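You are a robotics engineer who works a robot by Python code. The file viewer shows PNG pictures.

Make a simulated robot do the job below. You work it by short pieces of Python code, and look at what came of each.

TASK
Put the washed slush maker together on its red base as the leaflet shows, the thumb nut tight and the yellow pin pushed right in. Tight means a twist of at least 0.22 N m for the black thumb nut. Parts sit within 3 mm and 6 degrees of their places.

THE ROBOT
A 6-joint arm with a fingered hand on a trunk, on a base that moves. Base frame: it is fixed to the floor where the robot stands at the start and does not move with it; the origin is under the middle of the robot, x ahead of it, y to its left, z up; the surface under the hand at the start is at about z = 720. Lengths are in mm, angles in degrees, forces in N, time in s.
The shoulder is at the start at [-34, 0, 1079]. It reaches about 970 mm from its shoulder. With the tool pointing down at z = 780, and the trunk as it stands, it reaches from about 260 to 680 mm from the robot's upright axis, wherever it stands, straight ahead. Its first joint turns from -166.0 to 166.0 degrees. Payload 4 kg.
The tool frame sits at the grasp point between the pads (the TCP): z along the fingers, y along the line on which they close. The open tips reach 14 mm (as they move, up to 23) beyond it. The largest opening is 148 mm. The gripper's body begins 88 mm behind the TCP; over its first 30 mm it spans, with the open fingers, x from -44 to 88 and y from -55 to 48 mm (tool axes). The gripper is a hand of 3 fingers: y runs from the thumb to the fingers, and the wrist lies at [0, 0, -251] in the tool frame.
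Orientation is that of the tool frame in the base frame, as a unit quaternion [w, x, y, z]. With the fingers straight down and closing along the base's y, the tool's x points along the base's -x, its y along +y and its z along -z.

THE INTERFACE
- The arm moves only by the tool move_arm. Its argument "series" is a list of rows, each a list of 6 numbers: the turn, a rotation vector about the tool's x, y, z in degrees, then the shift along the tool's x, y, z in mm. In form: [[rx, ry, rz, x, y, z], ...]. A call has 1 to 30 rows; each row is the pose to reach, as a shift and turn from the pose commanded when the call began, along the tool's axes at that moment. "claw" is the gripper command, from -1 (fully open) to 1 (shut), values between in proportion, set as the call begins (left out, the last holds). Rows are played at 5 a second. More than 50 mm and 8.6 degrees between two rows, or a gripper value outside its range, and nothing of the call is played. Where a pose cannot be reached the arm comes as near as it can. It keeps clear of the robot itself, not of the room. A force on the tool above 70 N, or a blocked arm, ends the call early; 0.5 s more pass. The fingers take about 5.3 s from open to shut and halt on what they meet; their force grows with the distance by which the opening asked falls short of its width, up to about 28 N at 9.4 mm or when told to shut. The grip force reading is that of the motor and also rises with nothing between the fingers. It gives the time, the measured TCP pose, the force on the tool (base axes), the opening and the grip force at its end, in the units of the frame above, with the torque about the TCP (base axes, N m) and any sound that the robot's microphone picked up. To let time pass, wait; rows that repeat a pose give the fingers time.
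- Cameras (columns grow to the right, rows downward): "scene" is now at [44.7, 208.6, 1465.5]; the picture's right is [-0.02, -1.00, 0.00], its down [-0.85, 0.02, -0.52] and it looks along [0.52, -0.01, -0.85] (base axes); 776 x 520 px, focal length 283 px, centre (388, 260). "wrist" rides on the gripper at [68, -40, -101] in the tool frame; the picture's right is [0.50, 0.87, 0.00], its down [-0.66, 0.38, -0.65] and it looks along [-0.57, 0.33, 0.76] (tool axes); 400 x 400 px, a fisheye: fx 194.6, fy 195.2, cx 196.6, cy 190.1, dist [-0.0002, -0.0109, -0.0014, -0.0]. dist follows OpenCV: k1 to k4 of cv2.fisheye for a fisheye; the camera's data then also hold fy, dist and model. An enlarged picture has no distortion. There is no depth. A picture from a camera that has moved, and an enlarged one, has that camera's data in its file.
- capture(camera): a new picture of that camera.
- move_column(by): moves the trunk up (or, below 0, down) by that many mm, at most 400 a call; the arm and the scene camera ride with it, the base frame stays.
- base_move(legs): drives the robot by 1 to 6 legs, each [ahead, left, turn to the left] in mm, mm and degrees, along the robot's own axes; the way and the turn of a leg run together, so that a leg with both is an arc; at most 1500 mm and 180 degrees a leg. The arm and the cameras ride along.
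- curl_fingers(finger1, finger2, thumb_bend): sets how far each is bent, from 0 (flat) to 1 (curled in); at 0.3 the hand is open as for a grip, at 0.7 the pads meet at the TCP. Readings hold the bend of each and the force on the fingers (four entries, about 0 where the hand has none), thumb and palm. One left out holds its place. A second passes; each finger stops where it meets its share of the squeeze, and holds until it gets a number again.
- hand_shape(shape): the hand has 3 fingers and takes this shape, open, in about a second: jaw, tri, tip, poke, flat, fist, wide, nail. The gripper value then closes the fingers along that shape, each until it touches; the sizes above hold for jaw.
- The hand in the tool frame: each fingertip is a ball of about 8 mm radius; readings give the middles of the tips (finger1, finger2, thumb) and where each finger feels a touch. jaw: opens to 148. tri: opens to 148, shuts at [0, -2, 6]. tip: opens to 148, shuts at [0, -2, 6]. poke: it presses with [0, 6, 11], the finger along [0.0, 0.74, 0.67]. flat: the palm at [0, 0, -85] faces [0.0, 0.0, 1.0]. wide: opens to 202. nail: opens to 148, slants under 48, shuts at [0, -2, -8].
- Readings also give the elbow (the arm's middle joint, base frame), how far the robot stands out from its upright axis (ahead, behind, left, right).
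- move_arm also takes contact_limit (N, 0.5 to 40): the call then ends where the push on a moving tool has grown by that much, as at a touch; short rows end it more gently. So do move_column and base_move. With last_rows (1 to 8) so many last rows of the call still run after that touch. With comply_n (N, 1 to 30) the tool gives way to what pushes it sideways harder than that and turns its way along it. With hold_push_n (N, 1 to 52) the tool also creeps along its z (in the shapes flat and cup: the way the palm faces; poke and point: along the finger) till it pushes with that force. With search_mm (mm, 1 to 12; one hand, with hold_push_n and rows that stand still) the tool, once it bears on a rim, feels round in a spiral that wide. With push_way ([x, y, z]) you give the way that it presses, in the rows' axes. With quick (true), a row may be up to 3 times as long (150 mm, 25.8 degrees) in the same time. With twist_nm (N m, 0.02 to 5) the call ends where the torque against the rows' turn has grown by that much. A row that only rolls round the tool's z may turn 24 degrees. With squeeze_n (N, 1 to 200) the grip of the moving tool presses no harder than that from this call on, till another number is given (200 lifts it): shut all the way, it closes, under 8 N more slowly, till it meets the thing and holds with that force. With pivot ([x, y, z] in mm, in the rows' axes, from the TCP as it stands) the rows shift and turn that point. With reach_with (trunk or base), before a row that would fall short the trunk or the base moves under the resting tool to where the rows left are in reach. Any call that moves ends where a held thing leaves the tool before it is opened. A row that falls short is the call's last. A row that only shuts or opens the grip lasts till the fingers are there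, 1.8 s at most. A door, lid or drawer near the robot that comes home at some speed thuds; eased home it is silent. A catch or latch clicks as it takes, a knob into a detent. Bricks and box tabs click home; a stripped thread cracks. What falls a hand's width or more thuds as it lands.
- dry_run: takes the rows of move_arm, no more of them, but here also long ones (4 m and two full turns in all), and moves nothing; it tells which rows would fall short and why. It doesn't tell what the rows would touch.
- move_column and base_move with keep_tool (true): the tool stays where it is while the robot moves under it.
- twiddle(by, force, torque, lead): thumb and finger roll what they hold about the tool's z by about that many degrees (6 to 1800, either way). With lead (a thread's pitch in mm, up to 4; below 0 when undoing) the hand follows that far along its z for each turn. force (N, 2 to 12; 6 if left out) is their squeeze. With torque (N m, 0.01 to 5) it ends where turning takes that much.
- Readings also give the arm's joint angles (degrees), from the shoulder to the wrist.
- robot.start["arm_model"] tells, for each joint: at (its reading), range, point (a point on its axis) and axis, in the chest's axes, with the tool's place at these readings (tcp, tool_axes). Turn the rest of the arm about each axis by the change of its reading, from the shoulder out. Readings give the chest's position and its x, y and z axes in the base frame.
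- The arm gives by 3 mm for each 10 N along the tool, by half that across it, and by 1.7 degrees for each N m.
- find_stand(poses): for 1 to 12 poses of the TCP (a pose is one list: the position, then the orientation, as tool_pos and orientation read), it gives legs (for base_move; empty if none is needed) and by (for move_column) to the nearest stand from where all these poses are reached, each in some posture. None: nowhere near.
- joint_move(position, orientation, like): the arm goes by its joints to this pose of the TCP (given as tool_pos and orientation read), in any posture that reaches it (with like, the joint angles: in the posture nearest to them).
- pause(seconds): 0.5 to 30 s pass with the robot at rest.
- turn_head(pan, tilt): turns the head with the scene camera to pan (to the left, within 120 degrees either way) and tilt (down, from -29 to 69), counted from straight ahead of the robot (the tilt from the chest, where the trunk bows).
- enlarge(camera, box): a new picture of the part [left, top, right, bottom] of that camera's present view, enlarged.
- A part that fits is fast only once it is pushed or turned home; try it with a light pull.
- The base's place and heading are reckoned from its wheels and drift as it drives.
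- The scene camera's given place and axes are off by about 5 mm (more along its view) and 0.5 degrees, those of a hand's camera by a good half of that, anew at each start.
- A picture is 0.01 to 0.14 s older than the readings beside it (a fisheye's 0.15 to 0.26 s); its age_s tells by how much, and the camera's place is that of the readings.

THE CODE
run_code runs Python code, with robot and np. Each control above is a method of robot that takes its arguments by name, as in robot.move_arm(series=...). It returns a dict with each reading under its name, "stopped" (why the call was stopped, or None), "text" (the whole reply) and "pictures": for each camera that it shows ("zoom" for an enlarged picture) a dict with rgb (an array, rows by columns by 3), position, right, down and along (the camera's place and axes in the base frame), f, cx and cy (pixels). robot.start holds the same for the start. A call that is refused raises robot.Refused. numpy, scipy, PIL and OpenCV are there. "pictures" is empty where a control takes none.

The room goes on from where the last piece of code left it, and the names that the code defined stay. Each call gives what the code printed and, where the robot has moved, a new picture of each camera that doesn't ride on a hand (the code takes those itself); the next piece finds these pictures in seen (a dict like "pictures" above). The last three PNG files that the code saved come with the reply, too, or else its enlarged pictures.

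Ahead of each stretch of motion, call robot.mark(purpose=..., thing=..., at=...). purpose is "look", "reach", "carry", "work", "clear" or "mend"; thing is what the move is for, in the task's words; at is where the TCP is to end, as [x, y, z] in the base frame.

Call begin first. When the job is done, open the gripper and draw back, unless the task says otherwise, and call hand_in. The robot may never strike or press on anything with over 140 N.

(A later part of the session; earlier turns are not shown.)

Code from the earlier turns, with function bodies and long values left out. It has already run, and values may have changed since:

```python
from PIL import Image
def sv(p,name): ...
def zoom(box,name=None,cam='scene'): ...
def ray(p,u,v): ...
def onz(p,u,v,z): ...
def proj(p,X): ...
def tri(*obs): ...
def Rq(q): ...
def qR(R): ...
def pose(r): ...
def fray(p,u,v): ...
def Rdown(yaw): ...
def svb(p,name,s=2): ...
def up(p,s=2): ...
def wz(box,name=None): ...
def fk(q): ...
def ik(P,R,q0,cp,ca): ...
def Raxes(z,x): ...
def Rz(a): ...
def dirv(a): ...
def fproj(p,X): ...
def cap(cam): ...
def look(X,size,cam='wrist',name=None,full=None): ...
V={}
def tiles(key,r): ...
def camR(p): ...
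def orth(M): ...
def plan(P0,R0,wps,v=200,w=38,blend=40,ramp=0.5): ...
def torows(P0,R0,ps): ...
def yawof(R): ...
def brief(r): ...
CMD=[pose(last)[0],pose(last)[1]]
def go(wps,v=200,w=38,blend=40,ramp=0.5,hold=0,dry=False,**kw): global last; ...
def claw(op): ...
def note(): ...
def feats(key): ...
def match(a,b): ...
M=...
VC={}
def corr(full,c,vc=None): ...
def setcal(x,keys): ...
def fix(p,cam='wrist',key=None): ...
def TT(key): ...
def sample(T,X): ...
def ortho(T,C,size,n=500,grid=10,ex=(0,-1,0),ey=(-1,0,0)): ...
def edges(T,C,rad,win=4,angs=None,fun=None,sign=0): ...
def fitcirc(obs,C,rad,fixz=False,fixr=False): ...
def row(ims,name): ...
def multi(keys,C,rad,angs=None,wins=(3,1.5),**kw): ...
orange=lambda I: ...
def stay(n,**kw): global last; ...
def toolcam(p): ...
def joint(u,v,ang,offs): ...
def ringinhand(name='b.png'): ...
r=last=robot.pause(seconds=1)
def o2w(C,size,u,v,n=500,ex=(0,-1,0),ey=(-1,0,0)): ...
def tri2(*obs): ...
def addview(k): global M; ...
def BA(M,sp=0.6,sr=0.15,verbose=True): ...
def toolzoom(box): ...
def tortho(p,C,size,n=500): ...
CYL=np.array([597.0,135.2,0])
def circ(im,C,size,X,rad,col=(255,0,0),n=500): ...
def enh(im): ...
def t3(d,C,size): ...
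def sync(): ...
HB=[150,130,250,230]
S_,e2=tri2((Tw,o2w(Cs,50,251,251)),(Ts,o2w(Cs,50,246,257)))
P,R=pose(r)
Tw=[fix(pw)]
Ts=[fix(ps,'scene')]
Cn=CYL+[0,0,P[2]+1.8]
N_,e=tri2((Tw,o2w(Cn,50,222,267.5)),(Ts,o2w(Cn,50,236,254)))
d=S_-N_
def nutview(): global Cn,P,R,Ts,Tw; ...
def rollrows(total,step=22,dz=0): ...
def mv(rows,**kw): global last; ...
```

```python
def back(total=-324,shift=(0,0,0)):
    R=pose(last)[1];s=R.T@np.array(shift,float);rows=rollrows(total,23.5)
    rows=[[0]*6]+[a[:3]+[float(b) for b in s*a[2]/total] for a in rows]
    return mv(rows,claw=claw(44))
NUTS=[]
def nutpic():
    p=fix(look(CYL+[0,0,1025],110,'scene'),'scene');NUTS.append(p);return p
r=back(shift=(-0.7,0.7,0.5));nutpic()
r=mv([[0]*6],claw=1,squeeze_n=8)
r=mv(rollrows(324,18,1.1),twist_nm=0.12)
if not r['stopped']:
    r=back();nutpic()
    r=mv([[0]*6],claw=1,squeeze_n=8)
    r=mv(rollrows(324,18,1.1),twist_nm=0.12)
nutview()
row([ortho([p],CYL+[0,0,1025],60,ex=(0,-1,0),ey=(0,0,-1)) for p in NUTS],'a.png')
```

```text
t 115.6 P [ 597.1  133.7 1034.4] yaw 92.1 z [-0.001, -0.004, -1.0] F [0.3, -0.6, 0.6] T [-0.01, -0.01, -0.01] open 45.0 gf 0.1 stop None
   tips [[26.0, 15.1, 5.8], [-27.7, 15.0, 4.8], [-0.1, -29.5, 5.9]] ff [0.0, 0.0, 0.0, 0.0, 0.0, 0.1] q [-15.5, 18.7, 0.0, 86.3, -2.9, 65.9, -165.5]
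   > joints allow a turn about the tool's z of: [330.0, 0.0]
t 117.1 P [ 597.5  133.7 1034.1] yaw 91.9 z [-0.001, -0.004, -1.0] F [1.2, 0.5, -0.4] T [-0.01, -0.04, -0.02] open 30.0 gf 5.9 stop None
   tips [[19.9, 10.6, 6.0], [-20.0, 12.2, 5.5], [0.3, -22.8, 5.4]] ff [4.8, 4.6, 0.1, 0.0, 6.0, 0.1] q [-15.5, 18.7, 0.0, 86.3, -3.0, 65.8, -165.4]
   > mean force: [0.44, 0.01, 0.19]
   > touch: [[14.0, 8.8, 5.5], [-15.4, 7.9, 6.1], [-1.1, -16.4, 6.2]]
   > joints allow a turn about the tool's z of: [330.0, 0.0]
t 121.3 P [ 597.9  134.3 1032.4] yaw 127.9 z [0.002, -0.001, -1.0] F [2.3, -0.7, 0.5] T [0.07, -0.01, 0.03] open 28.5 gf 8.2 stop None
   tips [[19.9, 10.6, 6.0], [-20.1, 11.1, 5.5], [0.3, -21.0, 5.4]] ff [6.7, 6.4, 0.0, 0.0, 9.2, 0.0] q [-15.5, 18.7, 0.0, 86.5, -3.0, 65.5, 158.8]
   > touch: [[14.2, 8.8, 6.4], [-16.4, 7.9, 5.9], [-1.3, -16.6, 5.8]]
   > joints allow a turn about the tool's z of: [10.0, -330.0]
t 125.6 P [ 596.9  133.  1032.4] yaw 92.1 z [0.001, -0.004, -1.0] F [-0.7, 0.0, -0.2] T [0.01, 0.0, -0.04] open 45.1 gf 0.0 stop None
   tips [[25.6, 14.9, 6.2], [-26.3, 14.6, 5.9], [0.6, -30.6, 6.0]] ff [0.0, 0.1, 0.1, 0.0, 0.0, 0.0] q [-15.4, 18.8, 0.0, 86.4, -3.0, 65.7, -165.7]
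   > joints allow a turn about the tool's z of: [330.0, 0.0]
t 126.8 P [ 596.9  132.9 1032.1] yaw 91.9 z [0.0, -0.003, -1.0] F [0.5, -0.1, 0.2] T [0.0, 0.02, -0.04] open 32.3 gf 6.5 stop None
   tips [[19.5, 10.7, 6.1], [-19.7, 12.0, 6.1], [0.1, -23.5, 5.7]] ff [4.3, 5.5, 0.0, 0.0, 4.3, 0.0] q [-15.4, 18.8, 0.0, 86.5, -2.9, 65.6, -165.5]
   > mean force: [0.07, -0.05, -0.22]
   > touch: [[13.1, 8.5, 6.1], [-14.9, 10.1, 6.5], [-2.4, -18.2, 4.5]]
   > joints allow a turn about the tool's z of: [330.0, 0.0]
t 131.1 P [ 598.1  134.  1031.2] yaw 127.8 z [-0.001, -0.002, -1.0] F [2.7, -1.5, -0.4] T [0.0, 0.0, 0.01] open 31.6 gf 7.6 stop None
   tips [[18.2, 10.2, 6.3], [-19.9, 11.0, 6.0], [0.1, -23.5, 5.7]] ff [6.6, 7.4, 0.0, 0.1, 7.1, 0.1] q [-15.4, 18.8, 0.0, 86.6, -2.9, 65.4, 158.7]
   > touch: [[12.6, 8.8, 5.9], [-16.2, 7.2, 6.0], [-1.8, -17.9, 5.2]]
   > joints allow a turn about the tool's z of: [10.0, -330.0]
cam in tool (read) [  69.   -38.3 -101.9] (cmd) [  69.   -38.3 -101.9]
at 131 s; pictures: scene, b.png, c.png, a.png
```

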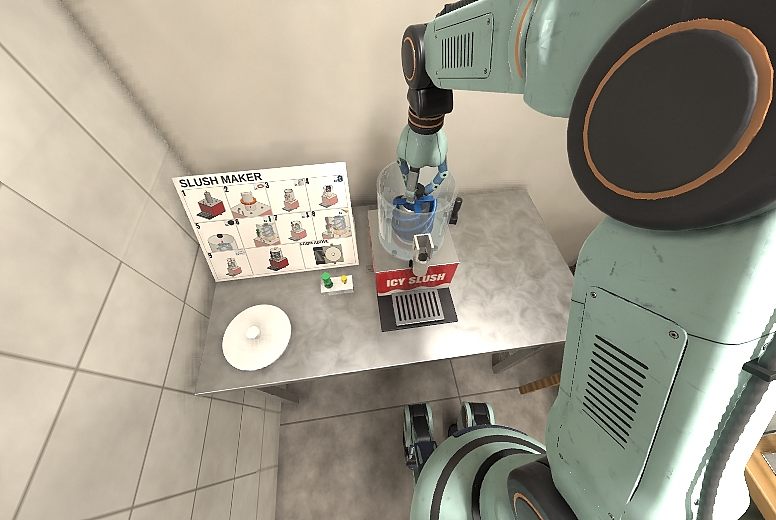

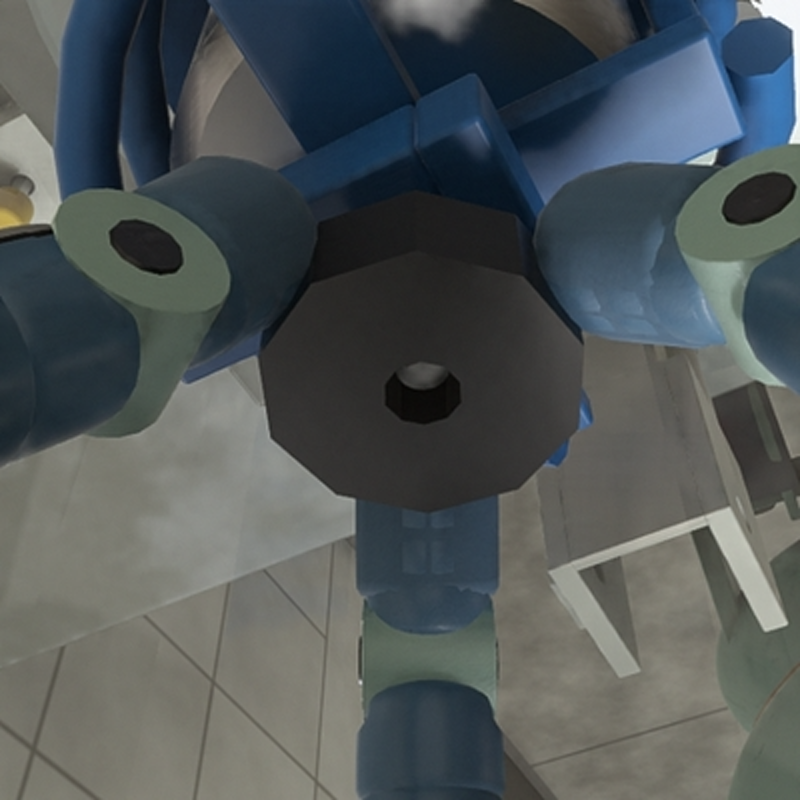

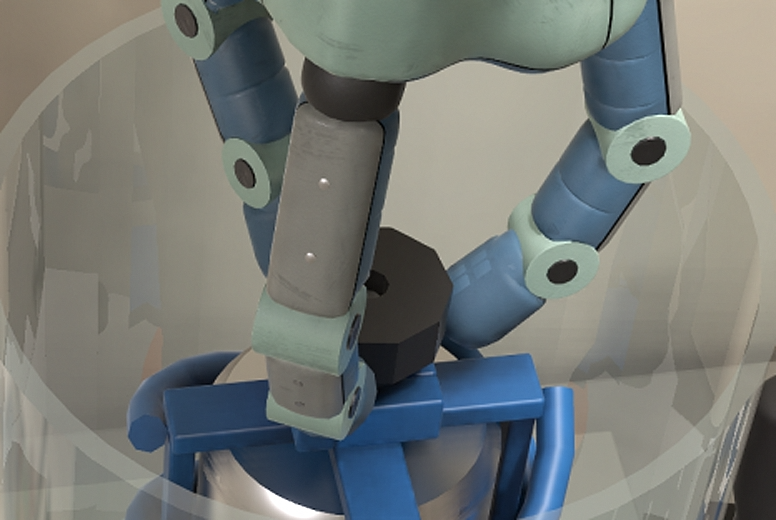

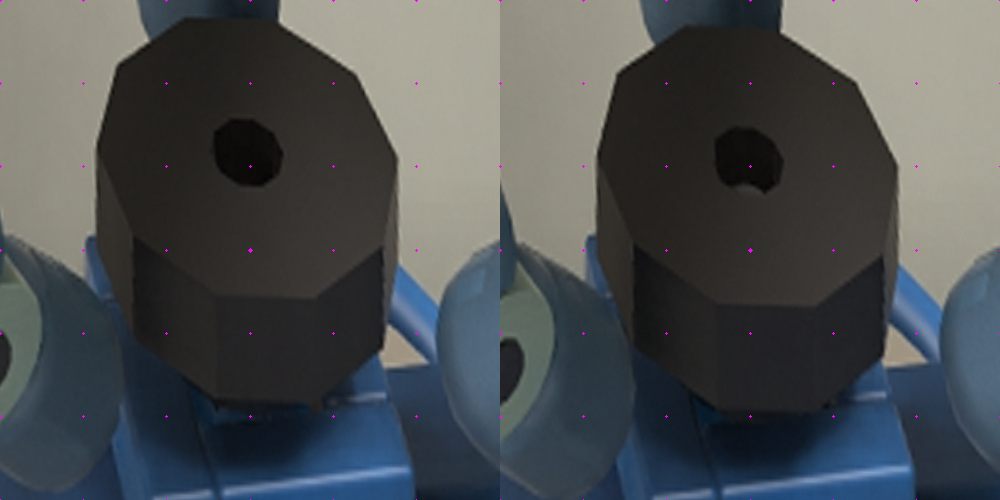

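```python
for i in range(3):
    r=back(shift=(0.4,-0.2,1.0) if i==0 else (0,0,0));nutpic()
    r=mv([[0]*6],claw=1,squeeze_n=8)
    r=mv(rollrows(324,18 if i==0 else 14,1.1),twist_nm=0.12)
    if r['stopped']: break
nutview();nutpic()
row([ortho([p],CYL+[0,0,1025],60,ex=(0,-1,0),ey=(0,0,-1)) for p in NUTS[-3:]],'a.png')
```

```text
t 135.3 P [ 597.1  133.3 1031.7] yaw 91.8 z [-0.004, -0.001, -1.0] F [1.1, 0.5, 0.1] T [-0.01, -0.04, -0.01] open 44.7 gf 0.1 stop None
   tips [[25.6, 15.0, 5.8], [-25.9, 14.9, 5.7], [0.5, -29.5, 6.2]] ff [0.1, 0.0, 0.0, 0.0, 0.1, 0.0] q [-15.4, 19.0, 0.0, 86.1, -2.9, 65.9, -165.4]
   > joints allow a turn about the tool's z of: [330.0, 0.0]
t 136.8 P [ 597.2  133.5 1031.5] yaw 91.8 z [-0.004, -0.001, -1.0] F [-0.6, 1.4, 0.4] T [0.02, -0.01, -0.02] open 31.5 gf 6.4 stop None
   tips [[18.7, 10.8, 6.2], [-21.4, 11.7, 5.4], [0.5, -23.5, 6.3]] ff [4.2, 5.7, 0.0, 0.0, 4.7, 0.1] q [-15.4, 19.0, 0.0, 86.2, -2.9, 65.9, -165.4]
   > mean force: [-0.29, 0.43, 0.08]
   > touch: [[12.5, 8.3, 6.1], [-15.0, 10.5, 6.6], [-0.4, -18.5, 5.7]]
   > joints allow a turn about the tool's z of: [330.0, 0.0]
t 141.0 P [ 599.1  133.1 1030.9] yaw 127.9 z [0.004, 0.0, -1.0] F [1.6, 3.1, 0.1] T [0.03, -0.06, 0.03] open 30.3 gf 7.6 stop None
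   tips [[18.3, 11.0, 5.8], [-19.9, 11.4, 5.9], [0.5, -23.5, 6.3]] ff [5.7, 7.5, 0.0, 0.0, 7.8, 0.0] q [-15.4, 18.7, 0.0, 86.7, -2.9, 65.1, 158.7]
   > touch: [[13.0, 9.0, 6.4], [-15.3, 9.9, 6.2], [-0.3, -17.7, 5.8]]
   > joints allow a turn about the tool's z of: [10.0, -330.0]
t 145.2 P [ 598.7  133.  1031.4] yaw 92.3 z [-0.004, -0.004, -1.0] F [-0.2, 0.5, -0.6] T [-0.01, -0.02, 0.0] open 43.2 gf 0.0 stop None
   tips [[25.9, 15.1, 5.5], [-26.5, 15.2, 5.8], [0.3, -29.3, 6.8]] ff [0.1, 0.1, 0.0, 0.1, 0.0, 0.0] q [-15.5, 19.0, 0.0, 86.1, -3.0, 65.9, -165.5]
   > joints allow a turn about the tool's z of: [330.0, 0.0]
t 146.4 P [ 598.8  133.4 1030.9] yaw 91.9 z [-0.004, -0.004, -1.0] F [1.2, 2.1, -0.1] T [0.0, 0.02, -0.01] open 31.1 gf 5.4 stop None
   tips [[19.1, 11.7, 4.9], [-20.3, 11.7, 6.1], [0.0, -23.2, 6.0]] ff [4.3, 5.9, 0.1, 0.0, 5.7, 0.0] q [-15.5, 19.1, 0.0, 86.2, -3.0, 65.8, -165.2]
   > mean force: [0.12, 0.39, 0.2]
   > touch: [[14.0, 7.7, 4.7], [-16.1, 10.4, 5.9], [0.3, -16.9, 6.2]]
   > joints allow a turn about the tool's z of: [330.0, 0.0]
t 150.2 P [ 596.6  133.4 1030.6] yaw -106.1 z [-0.002, -0.001, -1.0] F [0.0, 2.5, -0.2] T [-0.02, -0.01, 0.06] open 29.1 gf 8.0 stop stopped in row 17: the torque grew by the amount asked; the commanded pose is now the measured one
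   tips [[20.1, 11.2, 6.3], [-19.3, 10.5, 6.4], [0.6, -21.2, 5.9]] ff [7.7, 6.9, 0.0, 0.0, 6.5, 0.1] q [-15.4, 18.8, 0.0, 86.7, -2.9, 65.3, 32.7]
   > touch: [[16.1, 8.0, 6.3], [-14.4, 9.1, 6.1], [2.1, -17.5, 6.1]]
   > joints allow a turn about the tool's z of: [140.0, -200.0]
   > stopped in row 17: the torque grew by the amount asked; the commanded pose is now the measured one
cam in tool (read) [  69.4  -40.3 -102.7] (cmd) [  69.4  -40.3 -102.7]
at 150 s; pictures: scene, b.png, c.png, a.png
```

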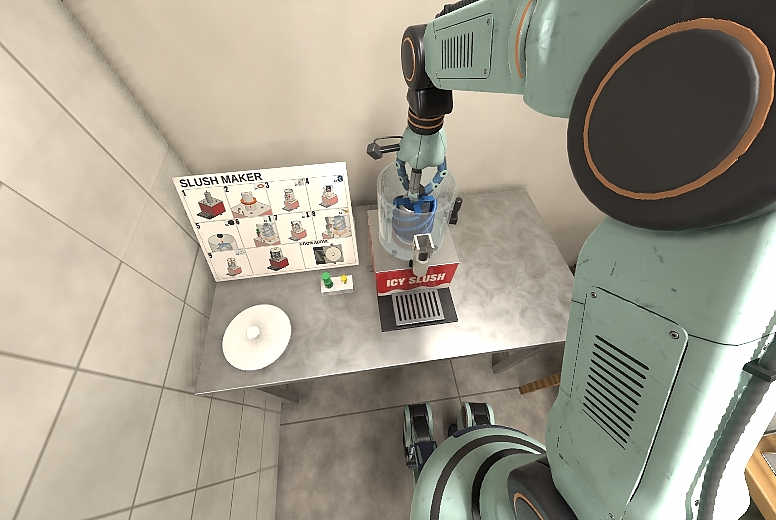

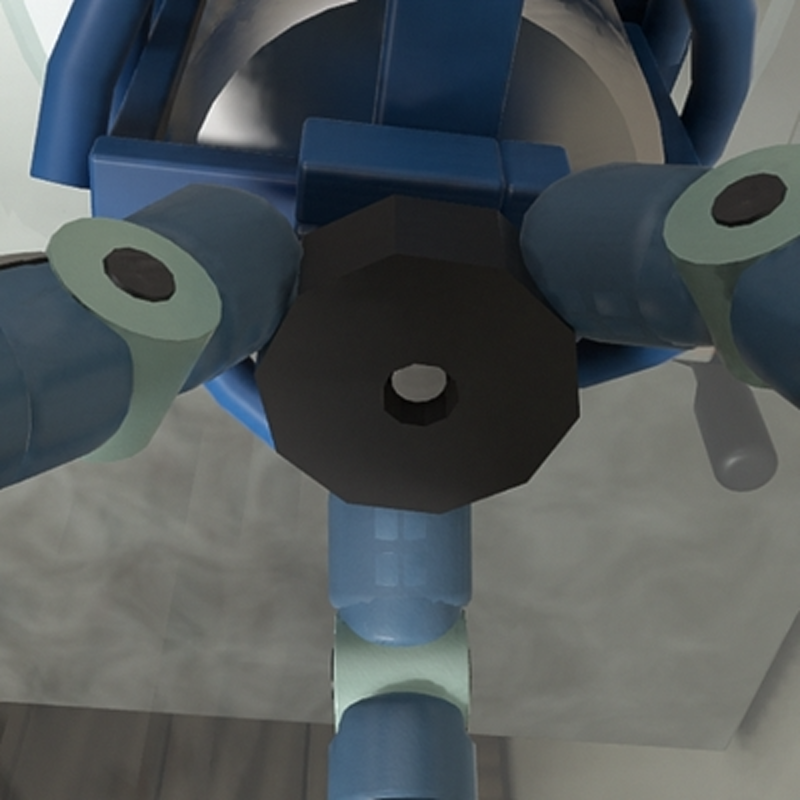

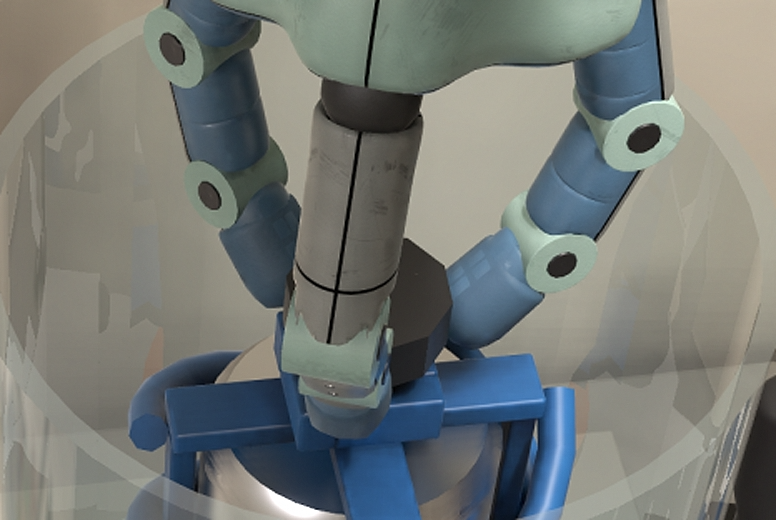

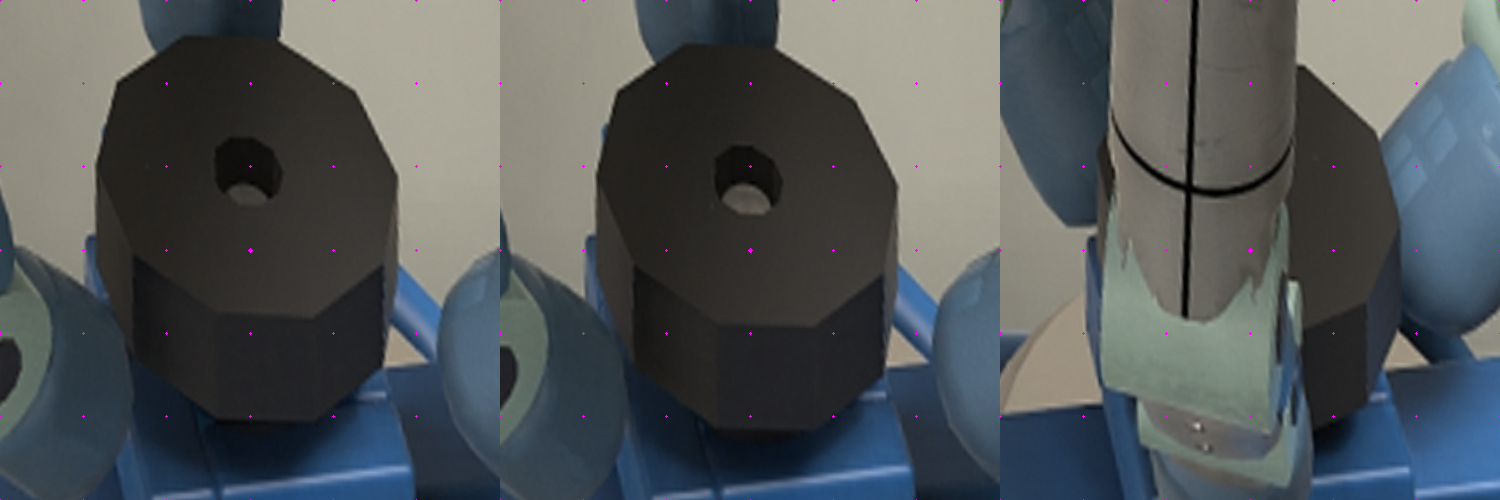

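```python
r=mv([[0]*6],claw=1,squeeze_n=24);pa=toolzoom(HB)
r=mv([[0,0,2.0*(i+1),0,0,0] for i in range(6)],twist_nm=0.27);pb=toolzoom(HB)
row([tortho(p,[0,0,-2.3],60) for p in (pa,pb)],'a.png')
```

```text
t 150.8 P [ 596.2  133.4 1030.2] yaw -106.1 z [-0.003, -0.002, -1.0] F [-1.8, 1.2, 0.8] T [-0.01, -0.02, 0.07] open 28.7 gf 23.6 stop None
   tips [[19.7, 11.1, 4.6], [-18.7, 10.5, 4.9], [0.0, -21.6, 5.1]] ff [22.2, 18.7, 0.1, 0.1, 20.3, 0.1] q [-15.5, 18.8, 0.0, 86.8, -2.9, 65.3, 32.7]
   > mean force: [-1.48, 1.89, 0.46]
   > touch: [[15.8, 9.0, 4.6], [-14.2, 7.9, 4.5], [0.7, -15.4, 5.3]]
   > joints allow a turn about the tool's z of: [140.0, -200.0]
t 153.3 P [ 596.8  133.9 1031.4] yaw -117.7 z [-0.007, 0.0, -1.0] F [-2.6, -0.4, -0.1] T [0.04, -0.02, 0.35] open 28.6 gf 23.4 stop None
   tips [[22.4, 10.0, 4.8], [-17.2, 11.0, 5.4], [-0.2, -20.2, 5.1]] ff [26.8, 19.3, 0.0, 0.1, 23.7, 0.0] q [-15.4, 18.9, 0.0, 86.7, -2.8, 65.6, 44.2]
   > touch: [[16.4, 7.5, 5.2], [-12.8, 9.6, 4.4], [2.8, -15.8, 4.8]]
   > joints allow a turn about the tool's z of: [120.0, -210.0]
at 153 s; pictures: scene, a.png
```

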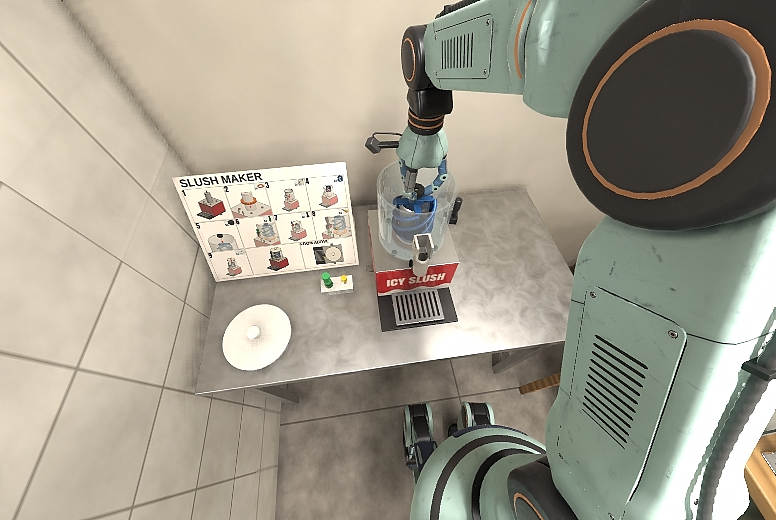

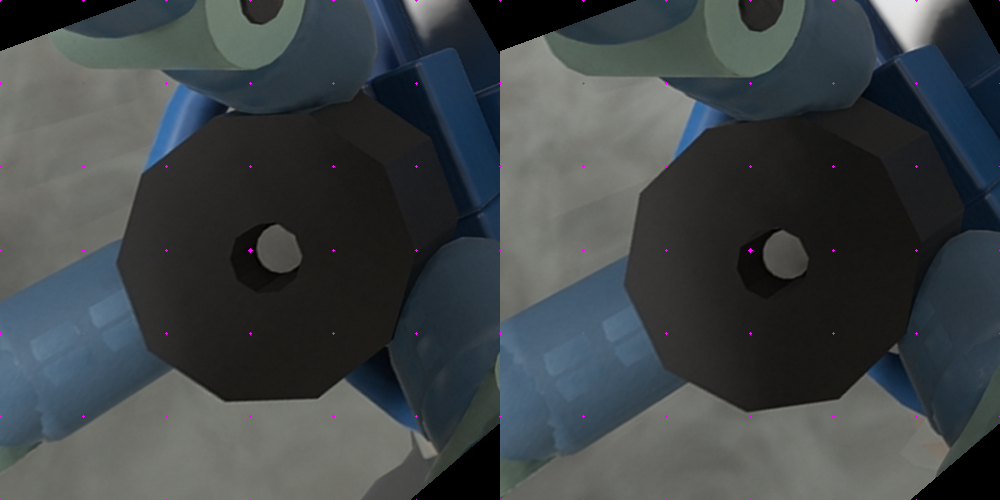

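```python
robot.mark(purpose='clear',thing='black thumb nut',at=[585,145,1085])
r=mv([[0]*6],claw=claw(46));w=note();sync()
r=go([(CMD[0]+[0,0,40],None),([575,160,1090],Rdown(-105))],blend=15,v=150)
w=note();svb(w,'c.png');tiles('w11',last)
SP=CYL+105*dirv(186.4)
for X,s in [(SP+[0,0,965],100),([528,350,770],140)]: V['w11']['T'].append(look(X,s,full=w))
V['s11']=dict(full=cap('scene'),T=[look(SP+[0,0,965],110,'scene'),look([528,350,770],130,'scene')],cam='scene')
addview('w11');x,keys=BA(M,1.0,0.15,verbose=False);VC['w11']=x[12+6*keys.index('w11'):18+6*keys.index('w11')];print(VC['w11'])
EX,EY=dirv(276.4),dirv(186.4)
row([ortho(TT(k),SP+[0,0,z],60,400,ex=EX,ey=EY) for z in (985.5,941) for k in ['s11','w11']],'a.png')
PL=np.array([523,350,793.])
row([ortho(TT(k),PL,90) for k in ['s1','w3','w11']],'b.png')
```

```text
t 154.3 P [ 597.7  133.7 1029.8] yaw -118.2 z [-0.003, -0.002, -1.0] F [0.5, -0.9, 0.1] T [-0.01, -0.01, 0.01] open 47.2 gf 0.0 stop None
   tips [[27.5, 15.6, 5.9], [-27.3, 15.9, 6.0], [0.2, -31.2, 5.7]] ff [0.0, 0.0, 0.0, 0.0, 0.0, 0.1] q [-15.4, 19.0, 0.0, 86.5, -2.8, 65.7, 44.8]
   > mean force: [-1.41, 0.05, 0.01]
   > joints allow a turn about the tool's z of: [120.0, -210.0]
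cam in tool (read) [  68.5  -40.9 -100.8] (cmd) [  68.5  -40.9 -100.8]
sync [ 596.9  133.5 1029.3] [-0.004, -0.002, -1.0] -118.3
t 156.1 P [ 576.6  159.4 1093.6] yaw -105.0 z [0.004, -0.002, -1.0] F [-0.4, 0.2, -0.5] T [-0.01, -0.02, 0.01] open 47.2 gf 0.1 stop None
   tips [[27.5, 15.6, 5.9], [-27.1, 15.2, 5.6], [0.2, -31.2, 5.7]] ff [0.0, 0.0, 0.0, 0.0, 0.0, 0.0] q [-19.6, 14.3, 0.0, 83.6, -3.6, 72.9, 35.5]
   > joints allow a turn about the tool's z of: [130.0, -200.0]
cam in tool (read) [  68.7  -40.3 -100.4] (cmd) [  68.6  -39.1 -103.8]
w1 w11 57; s1 w11 23; w2 w11 61; w3 w11 26; w4 w11 11; w5 w11 128; w6 w11 117; w7 w11 4; w8 w11 22; [ 0.3  0.9 -1.3  0.1  0.1  0.2]
at 156 s; pictures: scene, c.png, a.png, b.png
```

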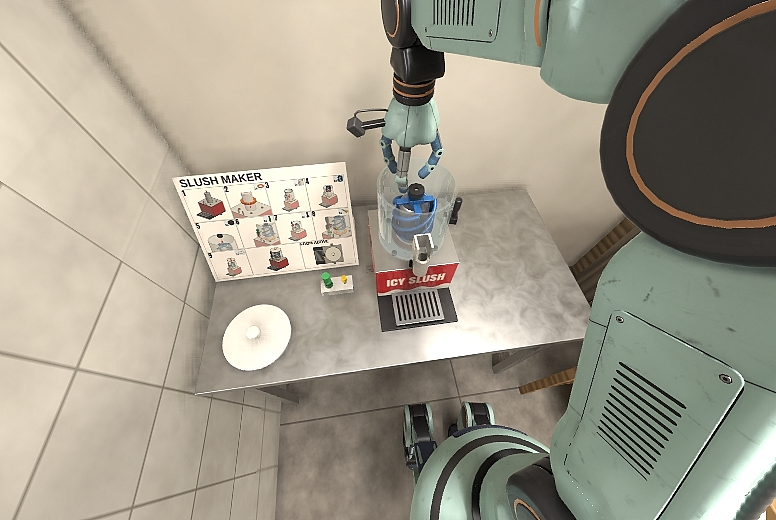

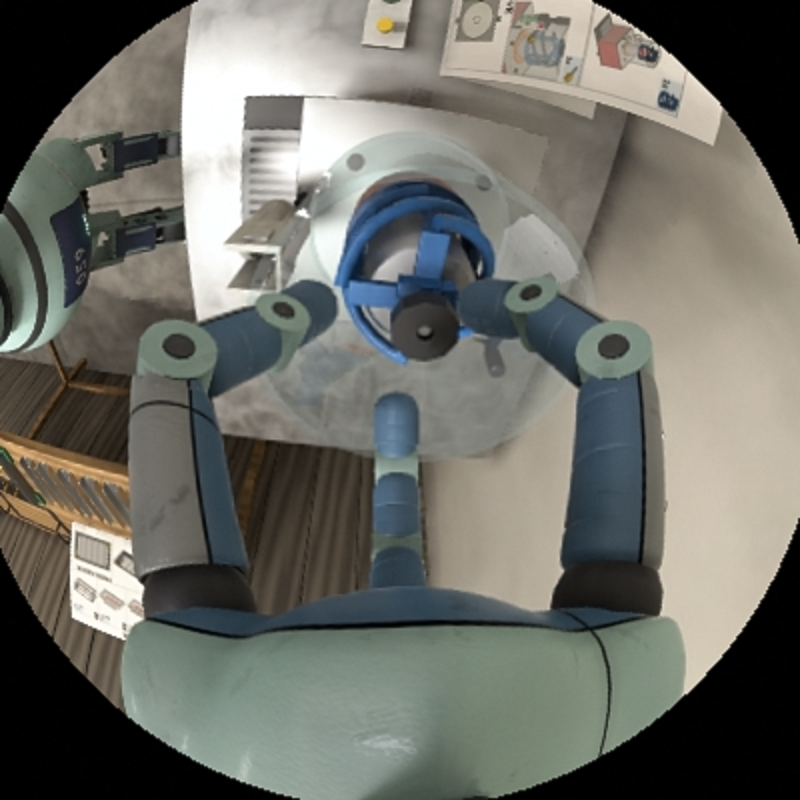

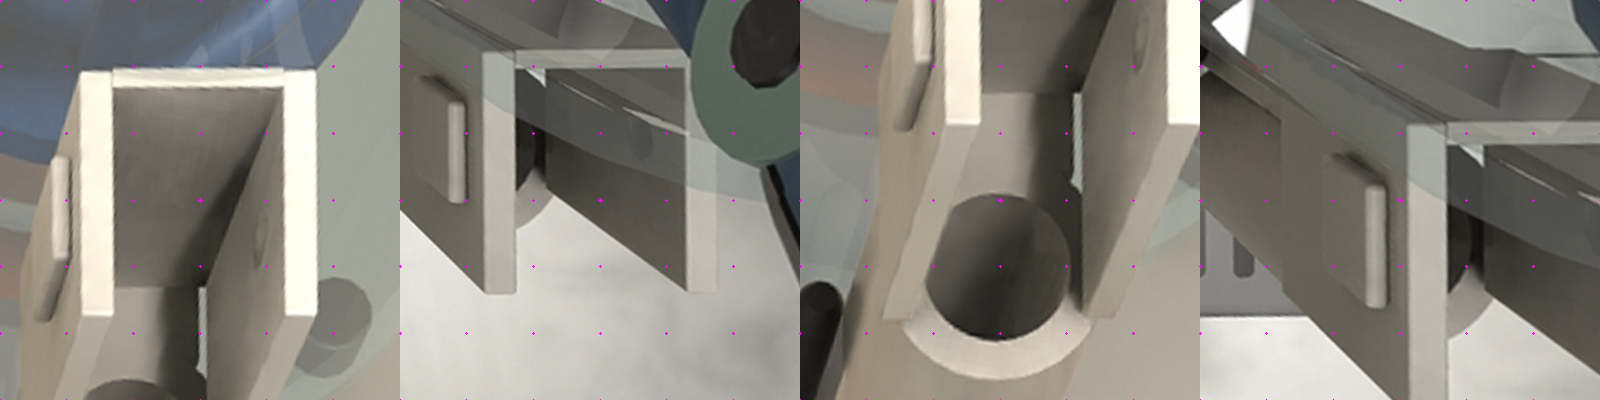

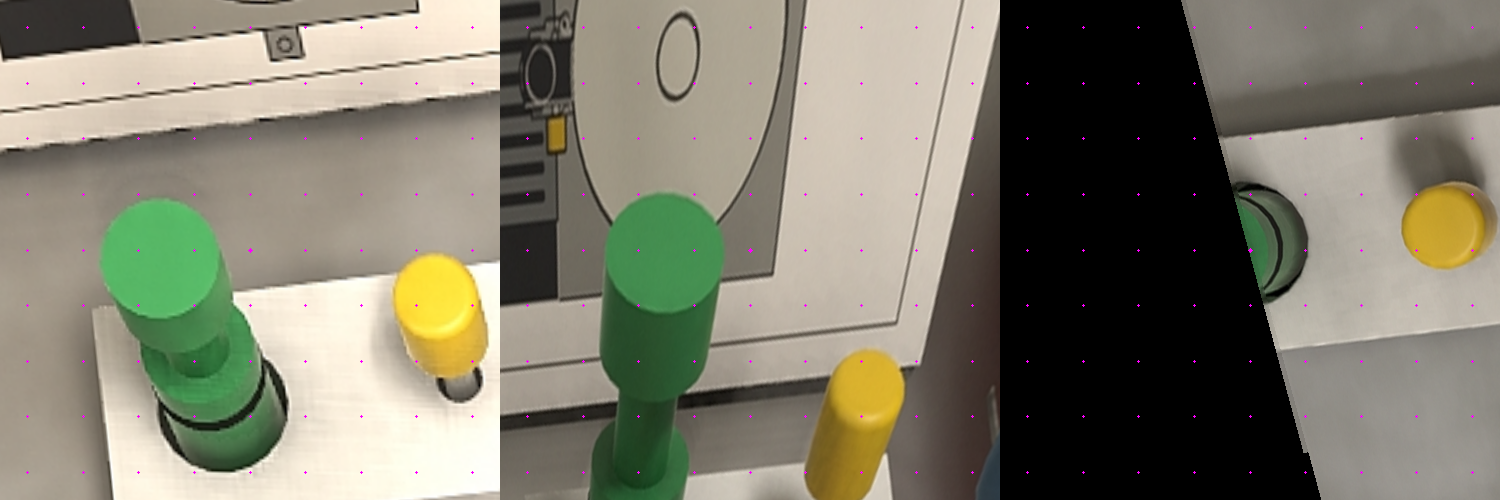

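```python
PT,e=t3({'s1':(160,258),'w3':(165,252)},PL,90);print('plunger top',PT,e)
PN,e=t3({'s1':(436,295),'w3':(368,386),'w11':(444,227)},PL,90);print('pin top',PN,e)
for a,b in [((82,316),(85,293)),((317,316),(317,293))]:
    X,e=tri2((TT('s11'),o2w(SP+[0,0,985.5],60,*a,400,EX,EY)),(TT('w11'),o2w(SP+[0,0,985.5],60,*b,400,EX,EY)));print('cheek',X,e,(X-CYL)@EX,(X-CYL)@EY)
def side(T,C,size,n=500):
    d=C-T[0]['position'];d[2]=0;d/=np.linalg.norm(d);return ortho(T,C,size,n,ex=np.cross(d,[0,0,1]),ey=(0,0,-1))
row([side(TT('w3'),np.r_[PT[:2],760],100),side(TT('w4'),np.r_[PT[:2],760],100),side(TT('w4'),np.r_[PN[:2],750],100)],'a.png')
p=fix(look([640,360,835],75,name='b.png'))
row([ortho(TT(k),[523,345,738],110) for k in ['s1','w3','w2']],'c.png')
```

```text
plunger top [520.7 365.7 794.4] [0.2 0.2]
pin top [525.9 319.6 772.5] [0.2 0.2 0.4]
cheek [475.7 138.2 982.5] [0.5 0.5] -16.52631054918595 120.24369388618618
cheek [479.6 103.1 982.5] [0.4 0.4] 18.843023872692303 120.24049149806557
at 156 s; pictures: a.png, b.png, c.png
```

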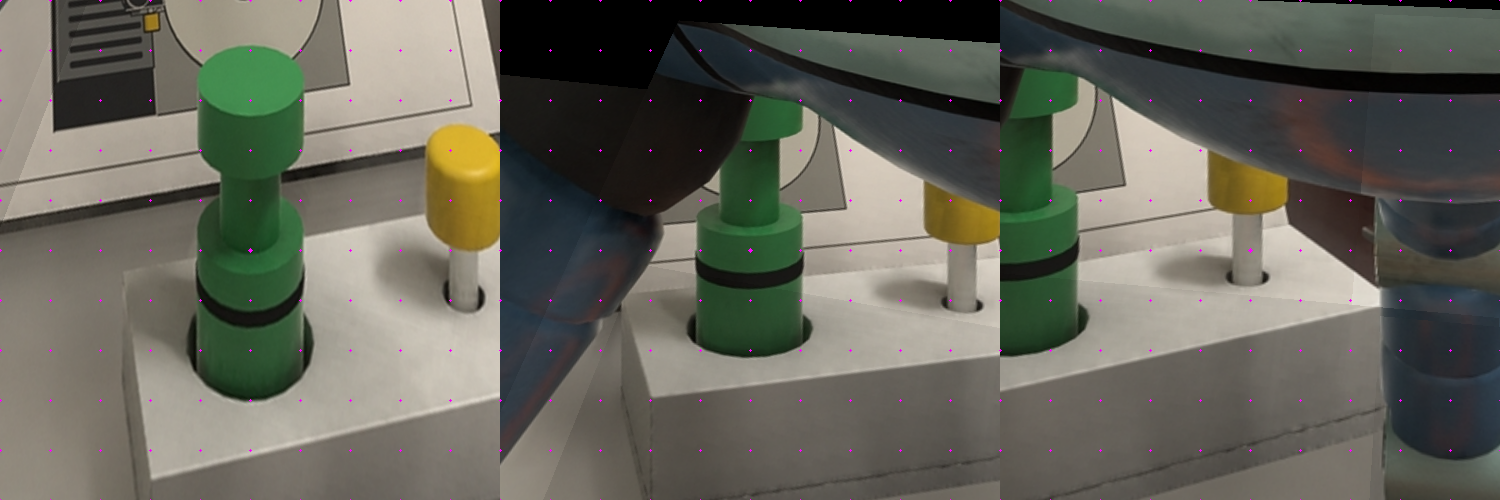

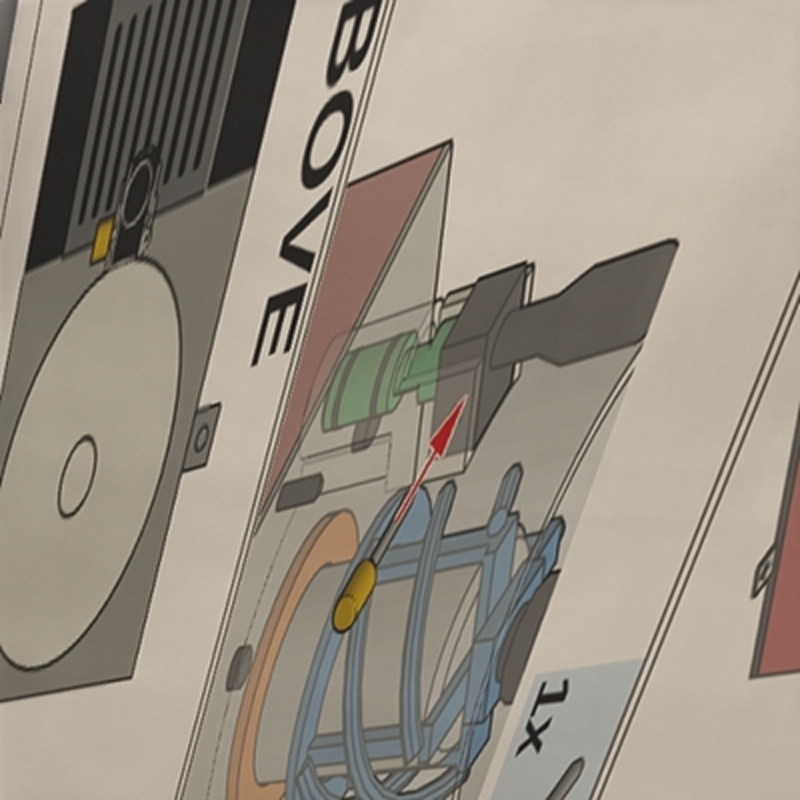

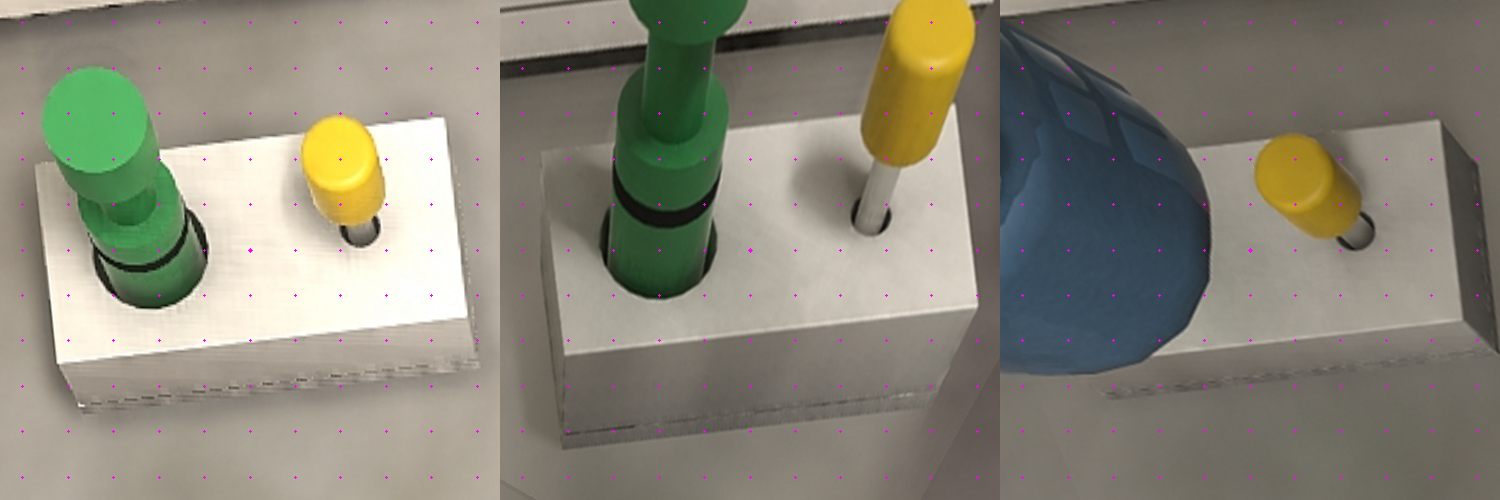

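```python
sync()
robot.mark(purpose='reach',thing='green plunger',at=[520.7,365.7,795])
r=go([([540,290,1082],Rdown(-92)),([520.7,365.7,930],Rdown(-83.6)),([520.7,365.7,822],None)],blend=30,claw=claw(38))
w=note();P,R=pose(r)
pw=look(PT,90,name='b.png');pwpin=fix(look(PN,70))
row([tortho(toolcam(pw),[0,0,P[2]-PT[2]],50)],'a.png')
green=lambda I:I[...,1]-I[...,0]
xx=multi([[toolcam(pw)]],[0,0,P[2]-PT[2]],10.6,wins=(3.5,2,1),fixz=True)
```

```text
sync [ 576.3  159.  1093. ] [0.005, -0.003, -1.0] -105.0
t 159.2 P [516.6 368.4 820.2] yaw -83.4 z [-0.002, 0.004, -1.0] F [-0.2, 0.7, -0.2] T [-0.01, -0.02, 0.01] open 37.5 gf 0.1 stop None
   tips [[23.2, 13.3, 5.9], [-23.0, 12.6, 5.7], [-0.2, -26.0, 5.7]] ff [0.0, 0.0, 0.0, 0.1, 0.0, 0.0] q [-39.8, 41.9, 0.0, 86.9, -8.4, 44.1, 39.0]
   > joints allow a turn about the tool's z of: [130.0, -210.0]
cam in tool (read) [  68.3  -38.9 -102.8] (cmd) [  70.8  -42.9 -101.3]
fit [ 0.8 -0.1 26.7 10.9] 0.34 | each [array([ 0.8, -0.1, 10.9])]
at 159 s; pictures: scene, b.png, a.png
```

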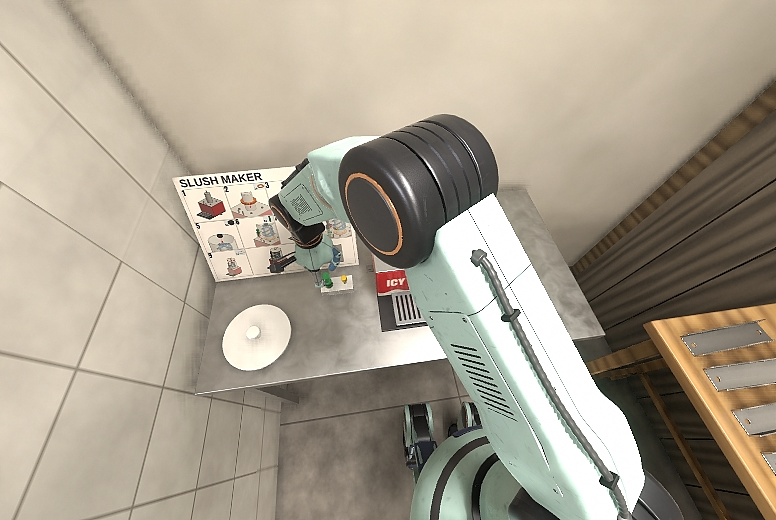

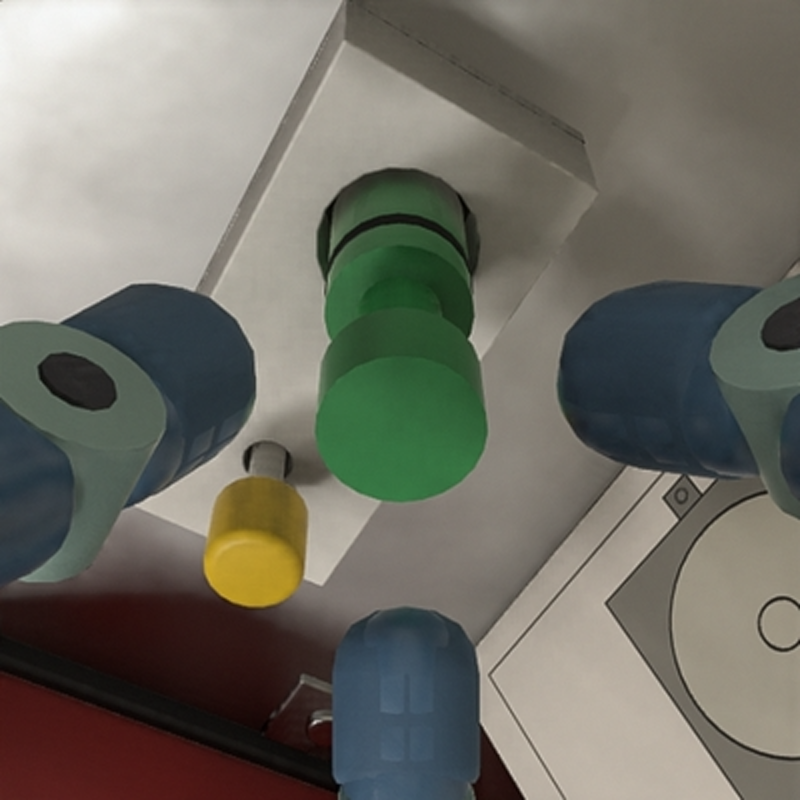

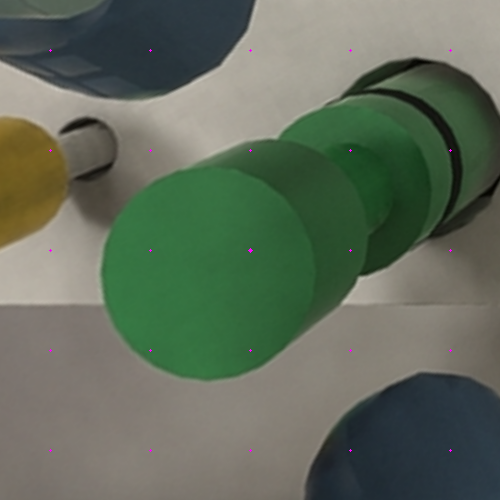

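```python
T1=CMD[0]+R@[-3.8,2.0,24.2]
r=go([([T1[0],T1[1],T1[2]+15],None),(T1,None)],v=40,blend=5,ramp=0.3)
pa=toolzoom(HB)
row([tortho(pa,[0,0,1],50)],'a.png');sv(pa,'b.png')
```

```text
t 160.5 P [519.8 364.7 798.2] yaw -83.4 z [-0.002, 0.004, -1.0] F [-1.3, 0.2, 0.1] T [0.01, -0.02, 0.01] open 37.5 gf 0.1 stop None
   tips [[23.2, 13.3, 5.9], [-23.0, 12.6, 5.7], [-0.2, -26.0, 5.7]] ff [0.0, 0.0, 0.1, 0.1, 0.0, 0.0] q [-39.1, 44.3, 0.0, 86.6, -8.6, 41.9, 38.7]
   > joints allow a turn about the tool's z of: [130.0, -210.0]
at 161 s; pictures: scene, a.png, b.png
```

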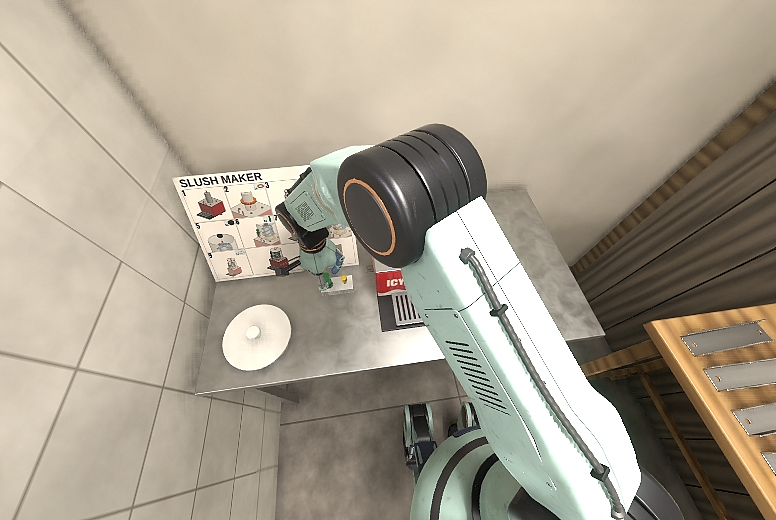

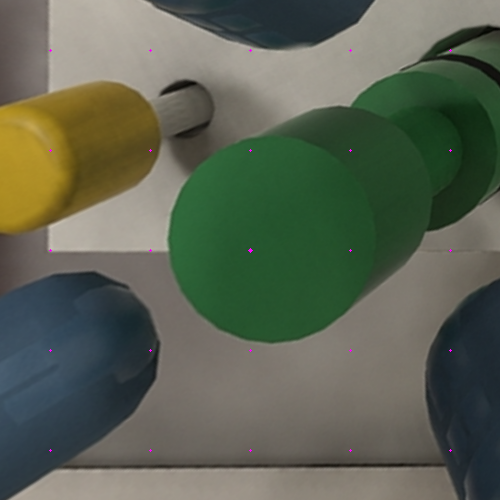

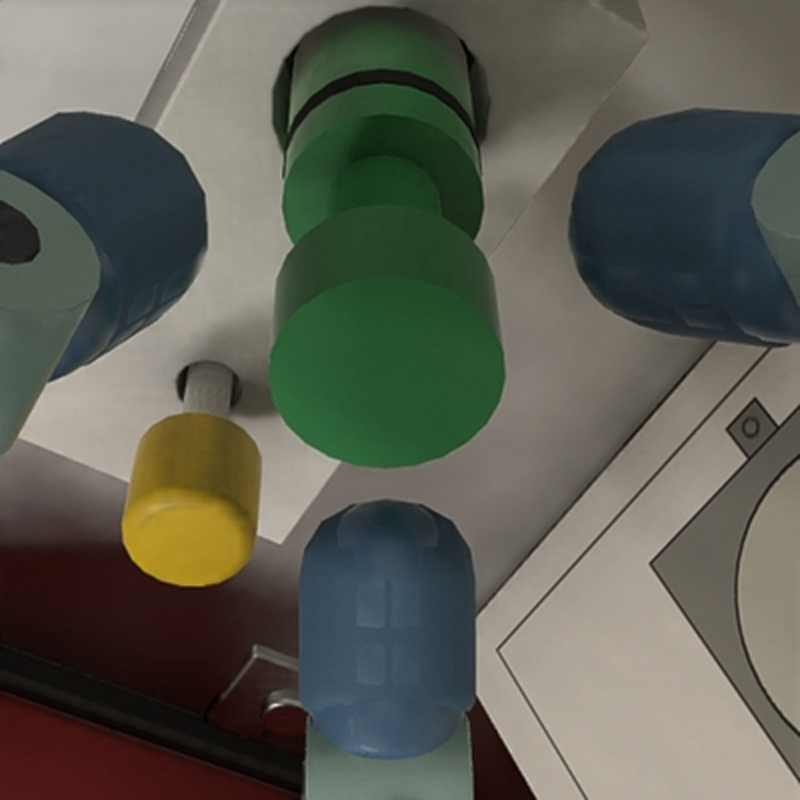

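```python
r=go([(CMD[0]+[0,0,-3],None)],v=30,ramp=0.1,claw=claw(28))
r=stay(1,claw=1,squeeze_n=10);pa=toolzoom([150,100,250,200])
if r['opening']>10 and min(r['finger forces'][i] for i in (0,1,4))>3:
    robot.mark(purpose='carry',thing='green plunger',at=[484.5,122.5,1000])
    r=go([(CMD[0]+[0,0,45],None)],v=60)
pb=toolzoom([150,100,250,200])
row([tortho(p,[0,0,1],60) for p in (pa,pb)],'a.png');sv(pb,'b.png')
P,R=pose(last);look(P+[0,0,-30],130,'scene','c.png');
```

```text
t 161.2 P [520.4 365.8 793.4] yaw -83.4 z [-0.002, 0.004, -1.0] F [-0.2, -0.6, 0.2] T [-0.01, 0.04, -0.02] open 28.9 gf 0.1 stop None
   tips [[16.8, 10.2, 5.2], [-17.9, 10.3, 5.1], [0.5, -20.5, 5.3]] ff [0.0, 0.1, 0.0, 0.0, 0.0, 0.0] q [-39.1, 44.6, 0.0, 86.6, -8.6, 41.6, 38.7]
   > joints allow a turn about the tool's z of: [130.0, -210.0]
t 162.4 P [520.4 365.8 793.4] yaw -83.4 z [-0.002, 0.004, -1.0] F [-0.4, 0.2, 0.2] T [0.01, 0.01, 0.0] open 17.7 gf 11.0 stop None
   tips [[13.5, 8.2, 5.6], [-14.5, 8.7, 5.7], [-0.3, -14.4, 4.9]] ff [8.8, 8.8, 0.1, 0.0, 8.6, 0.1] q [-39.1, 44.6, 0.0, 86.6, -8.6, 41.6, 38.7]
   > mean force: [-0.2, 0.08, 0.29]
   > touch: [[9.5, 5.0, 5.2], [-9.3, 6.1, 5.7], [-1.2, -10.5, 5.2]]
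   > joints allow a turn about the tool's z of: [130.0, -210.0]
t 164.3 P [520.7 364.6 839.9] yaw -83.4 z [-0.002, 0.004, -1.0] F [-0.3, -0.4, -0.1] T [-0.01, 0.01, -0.03] open 17.7 gf 9.8 stop None
   tips [[13.5, 8.2, 5.6], [-14.5, 8.7, 5.7], [-0.3, -14.4, 4.9]] ff [8.6, 8.8, 0.0, 0.0, 8.8, 0.0] q [-39.4, 40.1, 0.0, 86.9, -8.0, 45.9, 38.2]
   > touch: [[8.5, 4.7, 5.6], [-10.5, 4.8, 5.3], [-1.1, -9.3, 6.2]]
   > joints allow a turn about the tool's z of: [130.0, -210.0]
at 164 s; pictures: scene, a.png, b.png, c.png
```

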